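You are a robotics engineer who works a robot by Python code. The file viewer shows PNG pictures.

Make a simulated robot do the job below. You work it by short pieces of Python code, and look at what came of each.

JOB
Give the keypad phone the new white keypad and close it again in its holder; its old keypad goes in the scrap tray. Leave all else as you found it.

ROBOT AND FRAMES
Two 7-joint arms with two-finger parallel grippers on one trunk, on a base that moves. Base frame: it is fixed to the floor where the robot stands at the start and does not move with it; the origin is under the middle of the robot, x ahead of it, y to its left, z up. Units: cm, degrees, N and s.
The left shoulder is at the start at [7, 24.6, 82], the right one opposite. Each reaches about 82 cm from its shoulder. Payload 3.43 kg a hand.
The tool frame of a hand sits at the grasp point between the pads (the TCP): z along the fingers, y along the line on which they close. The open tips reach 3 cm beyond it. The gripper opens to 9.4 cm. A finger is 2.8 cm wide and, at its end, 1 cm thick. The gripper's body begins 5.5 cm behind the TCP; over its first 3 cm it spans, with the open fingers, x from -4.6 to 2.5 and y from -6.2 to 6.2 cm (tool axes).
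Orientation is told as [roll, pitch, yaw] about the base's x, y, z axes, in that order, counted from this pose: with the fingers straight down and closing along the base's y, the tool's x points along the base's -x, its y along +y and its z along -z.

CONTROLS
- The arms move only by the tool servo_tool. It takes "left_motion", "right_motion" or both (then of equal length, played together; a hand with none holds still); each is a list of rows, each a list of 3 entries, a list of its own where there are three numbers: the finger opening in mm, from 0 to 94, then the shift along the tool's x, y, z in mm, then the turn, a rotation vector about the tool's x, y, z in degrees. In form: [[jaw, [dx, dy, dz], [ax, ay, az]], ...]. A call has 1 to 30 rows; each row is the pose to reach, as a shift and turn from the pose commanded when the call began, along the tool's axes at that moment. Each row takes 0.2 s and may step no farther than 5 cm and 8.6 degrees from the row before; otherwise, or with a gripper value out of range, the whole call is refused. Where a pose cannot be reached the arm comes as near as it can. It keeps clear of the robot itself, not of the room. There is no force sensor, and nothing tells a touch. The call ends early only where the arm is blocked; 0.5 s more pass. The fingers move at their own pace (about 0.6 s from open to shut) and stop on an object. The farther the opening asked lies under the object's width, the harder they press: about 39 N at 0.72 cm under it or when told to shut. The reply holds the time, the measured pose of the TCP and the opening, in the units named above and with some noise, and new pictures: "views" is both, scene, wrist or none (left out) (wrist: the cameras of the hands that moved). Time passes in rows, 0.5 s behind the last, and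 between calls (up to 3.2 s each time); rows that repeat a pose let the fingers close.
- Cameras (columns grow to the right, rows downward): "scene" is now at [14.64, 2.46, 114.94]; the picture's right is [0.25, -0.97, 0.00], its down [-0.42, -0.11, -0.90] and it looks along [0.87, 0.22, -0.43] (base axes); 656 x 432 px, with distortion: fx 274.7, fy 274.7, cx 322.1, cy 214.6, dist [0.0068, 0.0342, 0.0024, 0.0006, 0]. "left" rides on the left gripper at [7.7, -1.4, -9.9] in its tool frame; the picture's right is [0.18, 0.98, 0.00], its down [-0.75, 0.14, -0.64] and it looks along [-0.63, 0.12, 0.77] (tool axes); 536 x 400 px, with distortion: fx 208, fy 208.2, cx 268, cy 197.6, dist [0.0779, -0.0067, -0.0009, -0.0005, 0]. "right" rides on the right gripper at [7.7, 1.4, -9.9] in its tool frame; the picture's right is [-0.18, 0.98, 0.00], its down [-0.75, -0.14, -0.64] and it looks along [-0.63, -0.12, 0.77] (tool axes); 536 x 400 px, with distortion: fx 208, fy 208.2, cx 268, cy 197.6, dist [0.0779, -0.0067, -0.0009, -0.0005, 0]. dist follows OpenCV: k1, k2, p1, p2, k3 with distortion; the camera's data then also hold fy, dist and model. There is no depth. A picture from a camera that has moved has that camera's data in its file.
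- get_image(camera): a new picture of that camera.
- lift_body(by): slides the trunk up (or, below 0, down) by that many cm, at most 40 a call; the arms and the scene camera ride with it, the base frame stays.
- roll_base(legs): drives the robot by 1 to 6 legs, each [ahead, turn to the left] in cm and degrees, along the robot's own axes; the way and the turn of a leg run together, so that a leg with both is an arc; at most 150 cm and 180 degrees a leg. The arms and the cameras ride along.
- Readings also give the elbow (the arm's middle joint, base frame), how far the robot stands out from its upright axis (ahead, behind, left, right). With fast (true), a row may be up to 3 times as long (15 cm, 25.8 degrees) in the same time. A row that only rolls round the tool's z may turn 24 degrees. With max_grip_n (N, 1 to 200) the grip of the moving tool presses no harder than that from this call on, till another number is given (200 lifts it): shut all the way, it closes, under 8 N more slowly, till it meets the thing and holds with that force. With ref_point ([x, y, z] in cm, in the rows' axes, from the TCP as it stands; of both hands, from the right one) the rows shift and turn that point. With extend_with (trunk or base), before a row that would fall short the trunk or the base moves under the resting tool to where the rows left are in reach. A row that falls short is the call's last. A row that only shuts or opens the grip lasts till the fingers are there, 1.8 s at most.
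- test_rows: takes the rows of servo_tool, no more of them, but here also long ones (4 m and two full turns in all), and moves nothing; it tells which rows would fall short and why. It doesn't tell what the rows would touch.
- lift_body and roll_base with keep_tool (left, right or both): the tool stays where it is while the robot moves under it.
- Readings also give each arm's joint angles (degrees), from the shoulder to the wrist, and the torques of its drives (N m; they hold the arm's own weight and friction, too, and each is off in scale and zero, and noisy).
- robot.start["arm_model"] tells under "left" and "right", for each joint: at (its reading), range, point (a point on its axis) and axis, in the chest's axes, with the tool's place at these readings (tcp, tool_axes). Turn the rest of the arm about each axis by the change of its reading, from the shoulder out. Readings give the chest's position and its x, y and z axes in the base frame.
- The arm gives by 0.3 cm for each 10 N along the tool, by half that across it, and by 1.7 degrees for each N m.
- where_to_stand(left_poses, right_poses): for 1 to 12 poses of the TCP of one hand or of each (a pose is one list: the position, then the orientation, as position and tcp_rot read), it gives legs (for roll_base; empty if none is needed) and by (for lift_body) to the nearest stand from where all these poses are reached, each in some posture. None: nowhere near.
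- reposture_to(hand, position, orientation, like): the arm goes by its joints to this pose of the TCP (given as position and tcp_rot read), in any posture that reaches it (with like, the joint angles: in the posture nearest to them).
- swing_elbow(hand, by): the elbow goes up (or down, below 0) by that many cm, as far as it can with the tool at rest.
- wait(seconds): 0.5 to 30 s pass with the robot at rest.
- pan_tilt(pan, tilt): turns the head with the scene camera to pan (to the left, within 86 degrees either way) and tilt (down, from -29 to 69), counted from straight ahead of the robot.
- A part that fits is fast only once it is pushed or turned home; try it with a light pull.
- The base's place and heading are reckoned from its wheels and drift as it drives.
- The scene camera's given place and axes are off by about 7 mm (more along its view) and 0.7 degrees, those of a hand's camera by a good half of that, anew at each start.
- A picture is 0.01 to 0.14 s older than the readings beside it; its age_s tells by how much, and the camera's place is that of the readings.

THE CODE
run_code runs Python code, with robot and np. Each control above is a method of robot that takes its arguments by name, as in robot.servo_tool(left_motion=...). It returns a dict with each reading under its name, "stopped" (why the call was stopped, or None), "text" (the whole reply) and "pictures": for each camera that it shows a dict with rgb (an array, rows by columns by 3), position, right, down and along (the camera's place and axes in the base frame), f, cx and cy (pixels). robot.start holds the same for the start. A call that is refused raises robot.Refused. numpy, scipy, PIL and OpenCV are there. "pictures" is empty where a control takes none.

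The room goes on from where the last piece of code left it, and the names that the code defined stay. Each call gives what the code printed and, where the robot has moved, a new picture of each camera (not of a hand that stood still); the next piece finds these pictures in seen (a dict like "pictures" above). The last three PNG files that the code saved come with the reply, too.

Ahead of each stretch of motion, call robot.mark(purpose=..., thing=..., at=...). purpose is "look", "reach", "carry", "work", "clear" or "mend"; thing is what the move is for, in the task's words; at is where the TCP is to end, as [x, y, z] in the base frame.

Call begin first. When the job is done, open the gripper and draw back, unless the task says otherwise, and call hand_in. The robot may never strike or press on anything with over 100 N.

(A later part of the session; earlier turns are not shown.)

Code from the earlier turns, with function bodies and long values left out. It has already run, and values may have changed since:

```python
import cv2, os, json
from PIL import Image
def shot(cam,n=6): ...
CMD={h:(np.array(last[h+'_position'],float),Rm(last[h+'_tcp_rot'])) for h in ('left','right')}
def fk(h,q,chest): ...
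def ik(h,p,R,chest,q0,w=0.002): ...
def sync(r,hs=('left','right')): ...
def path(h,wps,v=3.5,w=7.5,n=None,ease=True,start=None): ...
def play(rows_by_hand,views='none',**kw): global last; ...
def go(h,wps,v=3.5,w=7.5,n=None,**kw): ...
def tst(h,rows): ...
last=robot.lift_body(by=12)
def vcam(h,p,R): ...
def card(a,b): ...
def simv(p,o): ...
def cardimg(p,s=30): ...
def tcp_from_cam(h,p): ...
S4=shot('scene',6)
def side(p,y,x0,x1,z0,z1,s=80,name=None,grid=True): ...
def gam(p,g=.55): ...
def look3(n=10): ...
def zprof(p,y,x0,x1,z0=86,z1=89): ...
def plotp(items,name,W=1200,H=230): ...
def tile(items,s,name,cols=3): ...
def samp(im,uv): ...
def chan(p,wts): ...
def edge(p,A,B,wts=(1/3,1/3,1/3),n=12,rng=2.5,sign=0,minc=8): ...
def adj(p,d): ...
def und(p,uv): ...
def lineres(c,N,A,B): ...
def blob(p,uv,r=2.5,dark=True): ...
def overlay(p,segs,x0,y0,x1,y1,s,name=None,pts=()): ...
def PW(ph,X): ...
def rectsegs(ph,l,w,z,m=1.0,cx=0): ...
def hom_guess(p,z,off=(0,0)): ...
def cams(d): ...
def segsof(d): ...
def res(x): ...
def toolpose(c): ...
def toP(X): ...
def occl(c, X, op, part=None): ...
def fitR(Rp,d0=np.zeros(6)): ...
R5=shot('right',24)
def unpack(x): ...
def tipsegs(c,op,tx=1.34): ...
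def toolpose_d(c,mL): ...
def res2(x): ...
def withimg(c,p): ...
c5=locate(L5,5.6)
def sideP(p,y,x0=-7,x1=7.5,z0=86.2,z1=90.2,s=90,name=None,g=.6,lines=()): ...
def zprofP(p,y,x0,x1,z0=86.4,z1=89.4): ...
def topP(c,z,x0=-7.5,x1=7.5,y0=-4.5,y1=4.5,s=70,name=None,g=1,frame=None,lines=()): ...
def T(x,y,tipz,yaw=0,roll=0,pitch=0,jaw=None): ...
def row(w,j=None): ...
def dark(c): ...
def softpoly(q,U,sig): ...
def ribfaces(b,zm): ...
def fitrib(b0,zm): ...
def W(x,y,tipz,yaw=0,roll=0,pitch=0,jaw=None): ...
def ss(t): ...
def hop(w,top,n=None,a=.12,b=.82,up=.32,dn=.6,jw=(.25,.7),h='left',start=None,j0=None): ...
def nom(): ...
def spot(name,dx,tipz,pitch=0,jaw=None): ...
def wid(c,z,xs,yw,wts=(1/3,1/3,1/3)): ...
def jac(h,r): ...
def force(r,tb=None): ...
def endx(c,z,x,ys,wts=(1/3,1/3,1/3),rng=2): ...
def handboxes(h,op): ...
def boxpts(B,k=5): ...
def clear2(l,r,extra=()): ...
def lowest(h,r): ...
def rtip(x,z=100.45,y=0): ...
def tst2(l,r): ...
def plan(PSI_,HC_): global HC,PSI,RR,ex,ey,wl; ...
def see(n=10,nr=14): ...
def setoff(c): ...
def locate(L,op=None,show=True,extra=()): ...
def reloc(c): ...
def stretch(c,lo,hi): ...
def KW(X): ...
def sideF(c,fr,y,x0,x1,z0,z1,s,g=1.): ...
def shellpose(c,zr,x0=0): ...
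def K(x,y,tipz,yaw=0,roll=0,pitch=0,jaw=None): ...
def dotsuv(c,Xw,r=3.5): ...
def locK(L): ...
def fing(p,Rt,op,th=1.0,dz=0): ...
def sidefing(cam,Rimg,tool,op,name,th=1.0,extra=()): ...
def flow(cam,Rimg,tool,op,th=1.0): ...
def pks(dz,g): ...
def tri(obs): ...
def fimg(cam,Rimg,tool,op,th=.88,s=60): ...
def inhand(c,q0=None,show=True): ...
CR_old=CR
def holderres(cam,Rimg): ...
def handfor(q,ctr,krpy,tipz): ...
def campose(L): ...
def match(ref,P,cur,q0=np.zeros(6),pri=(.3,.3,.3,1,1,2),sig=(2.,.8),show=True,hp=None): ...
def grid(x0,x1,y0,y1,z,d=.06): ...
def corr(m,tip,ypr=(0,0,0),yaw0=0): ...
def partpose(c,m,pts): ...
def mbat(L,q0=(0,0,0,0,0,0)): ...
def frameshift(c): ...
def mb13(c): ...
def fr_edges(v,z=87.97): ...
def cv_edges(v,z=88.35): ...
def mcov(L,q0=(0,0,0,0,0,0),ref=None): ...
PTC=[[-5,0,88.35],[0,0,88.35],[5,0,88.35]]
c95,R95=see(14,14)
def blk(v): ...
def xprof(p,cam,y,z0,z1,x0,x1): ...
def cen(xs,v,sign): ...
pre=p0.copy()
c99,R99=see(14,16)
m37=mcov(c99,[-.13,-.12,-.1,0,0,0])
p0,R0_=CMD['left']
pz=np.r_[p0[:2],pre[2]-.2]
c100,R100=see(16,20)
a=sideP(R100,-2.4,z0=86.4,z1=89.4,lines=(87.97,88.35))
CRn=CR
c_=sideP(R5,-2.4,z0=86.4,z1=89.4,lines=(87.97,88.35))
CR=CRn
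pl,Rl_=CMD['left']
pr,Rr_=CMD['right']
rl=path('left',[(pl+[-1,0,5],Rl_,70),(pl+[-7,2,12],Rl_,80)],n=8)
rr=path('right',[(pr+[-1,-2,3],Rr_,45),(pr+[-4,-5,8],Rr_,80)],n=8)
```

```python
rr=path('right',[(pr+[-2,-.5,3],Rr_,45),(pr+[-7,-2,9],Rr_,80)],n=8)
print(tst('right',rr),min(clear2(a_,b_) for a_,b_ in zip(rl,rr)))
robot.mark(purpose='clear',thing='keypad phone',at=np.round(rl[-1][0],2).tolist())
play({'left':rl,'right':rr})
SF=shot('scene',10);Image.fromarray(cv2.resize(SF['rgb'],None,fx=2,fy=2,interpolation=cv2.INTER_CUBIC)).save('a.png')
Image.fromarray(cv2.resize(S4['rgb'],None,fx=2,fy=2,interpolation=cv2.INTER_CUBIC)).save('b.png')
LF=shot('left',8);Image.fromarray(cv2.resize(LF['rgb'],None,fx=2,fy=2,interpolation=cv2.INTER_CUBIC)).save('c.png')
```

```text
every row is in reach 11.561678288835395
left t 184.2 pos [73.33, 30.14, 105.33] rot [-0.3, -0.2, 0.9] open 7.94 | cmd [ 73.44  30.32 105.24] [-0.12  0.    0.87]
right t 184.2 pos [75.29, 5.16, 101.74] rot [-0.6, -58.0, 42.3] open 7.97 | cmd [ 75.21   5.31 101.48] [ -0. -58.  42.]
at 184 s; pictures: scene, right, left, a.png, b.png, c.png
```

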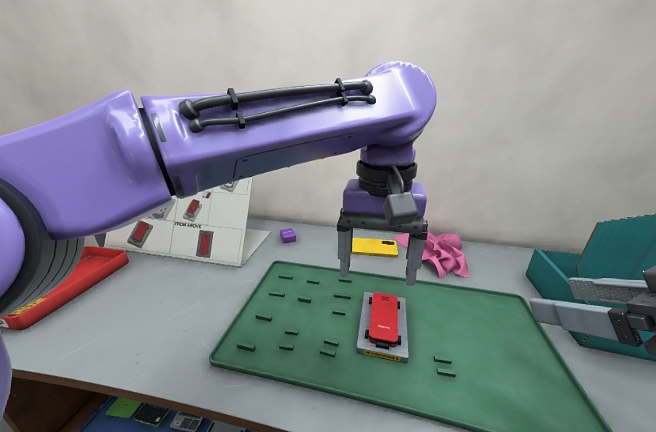

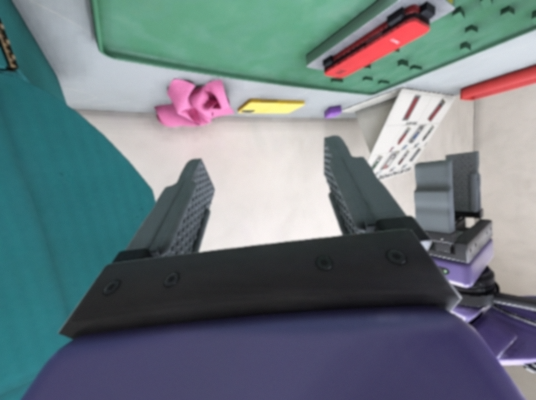

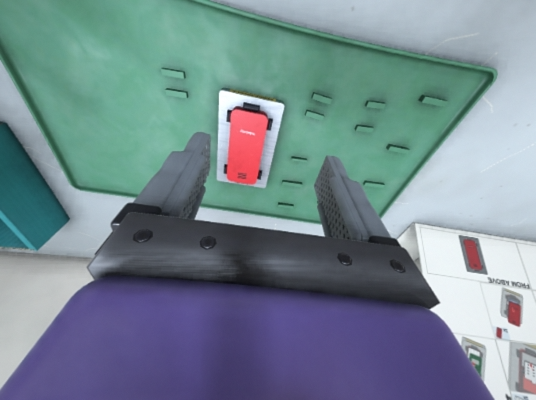

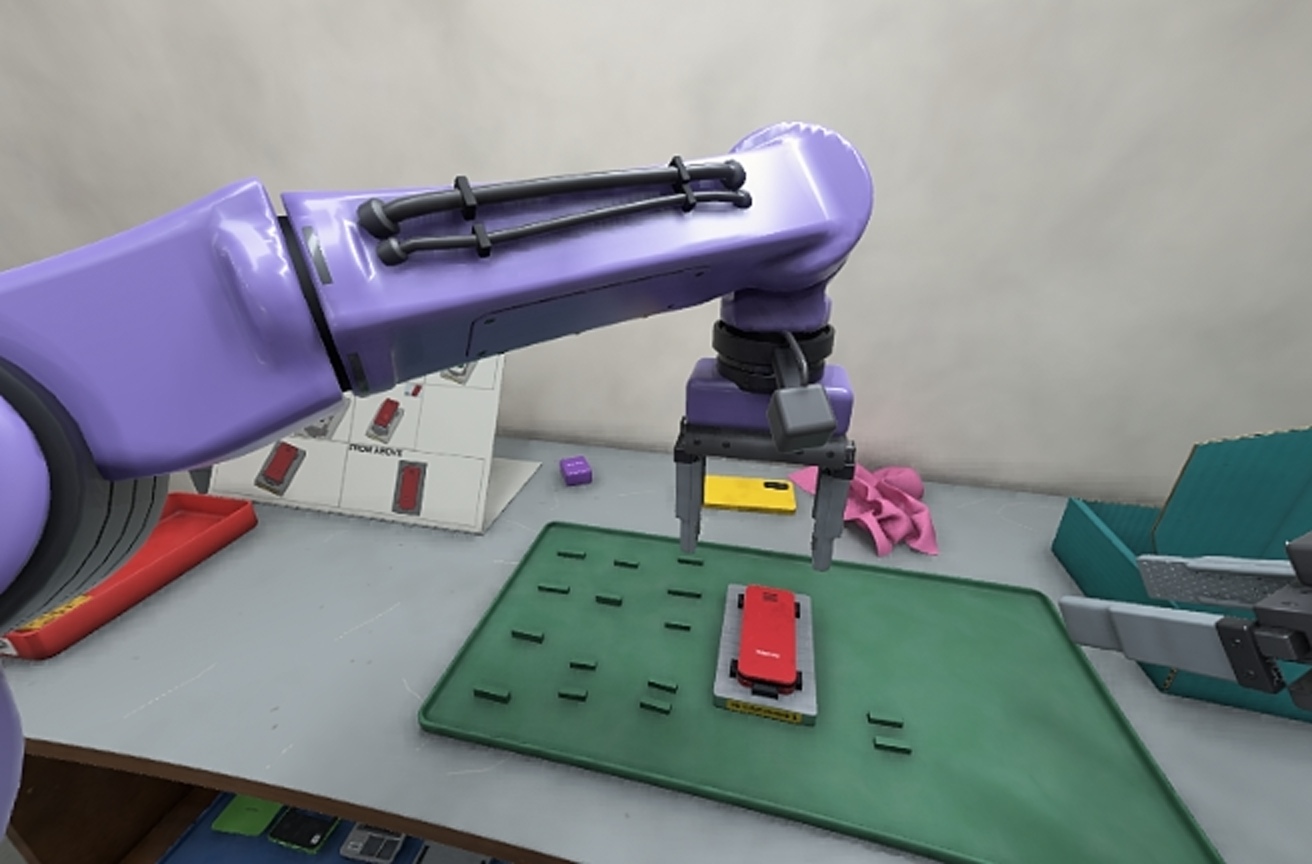

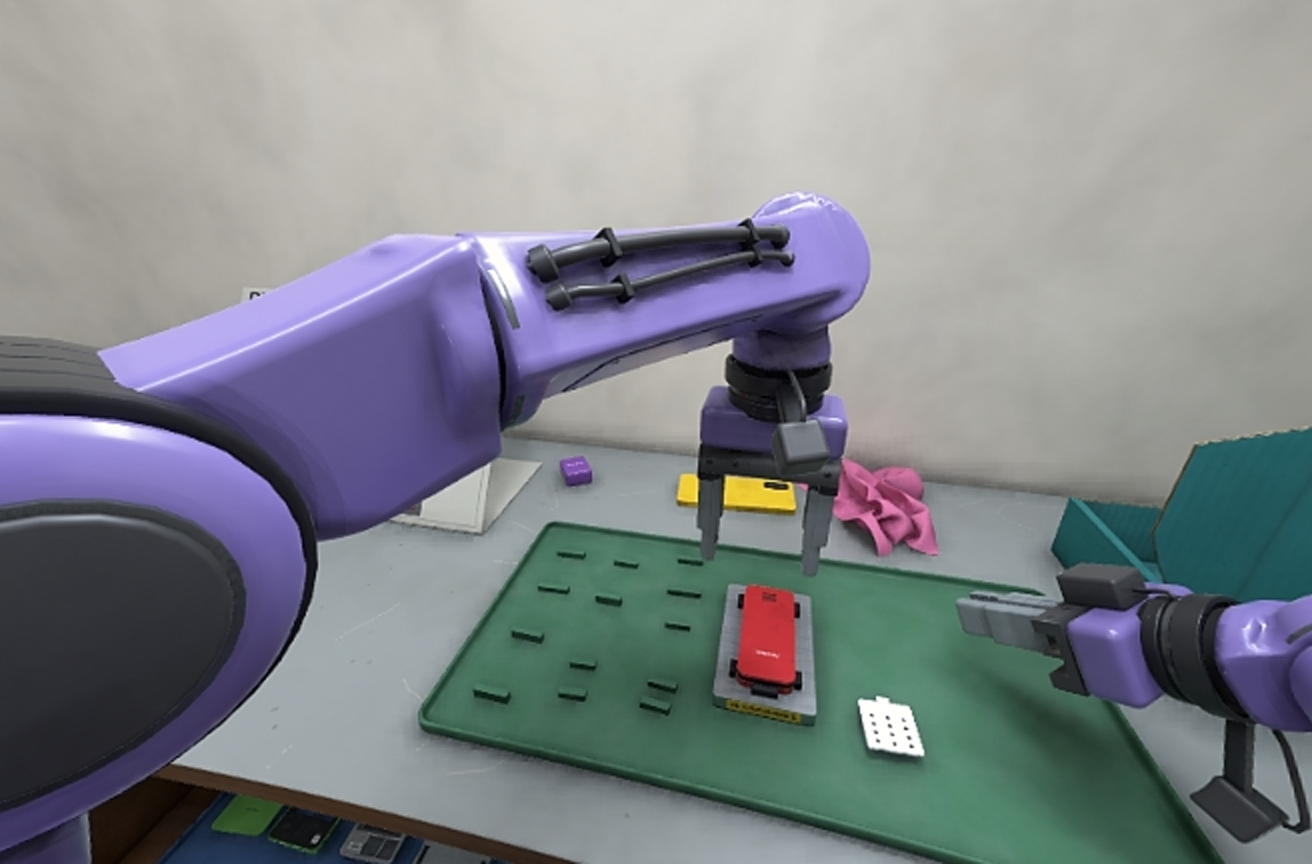

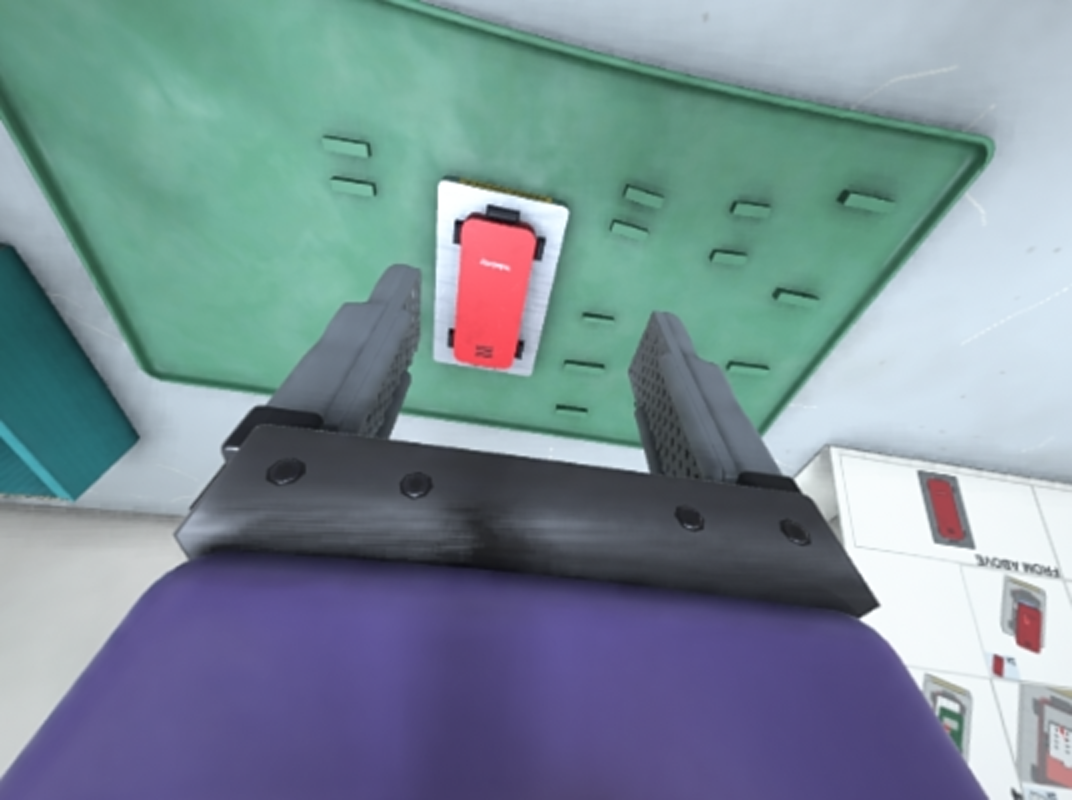

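Request:
hand_in()

```text
Handed in.
```

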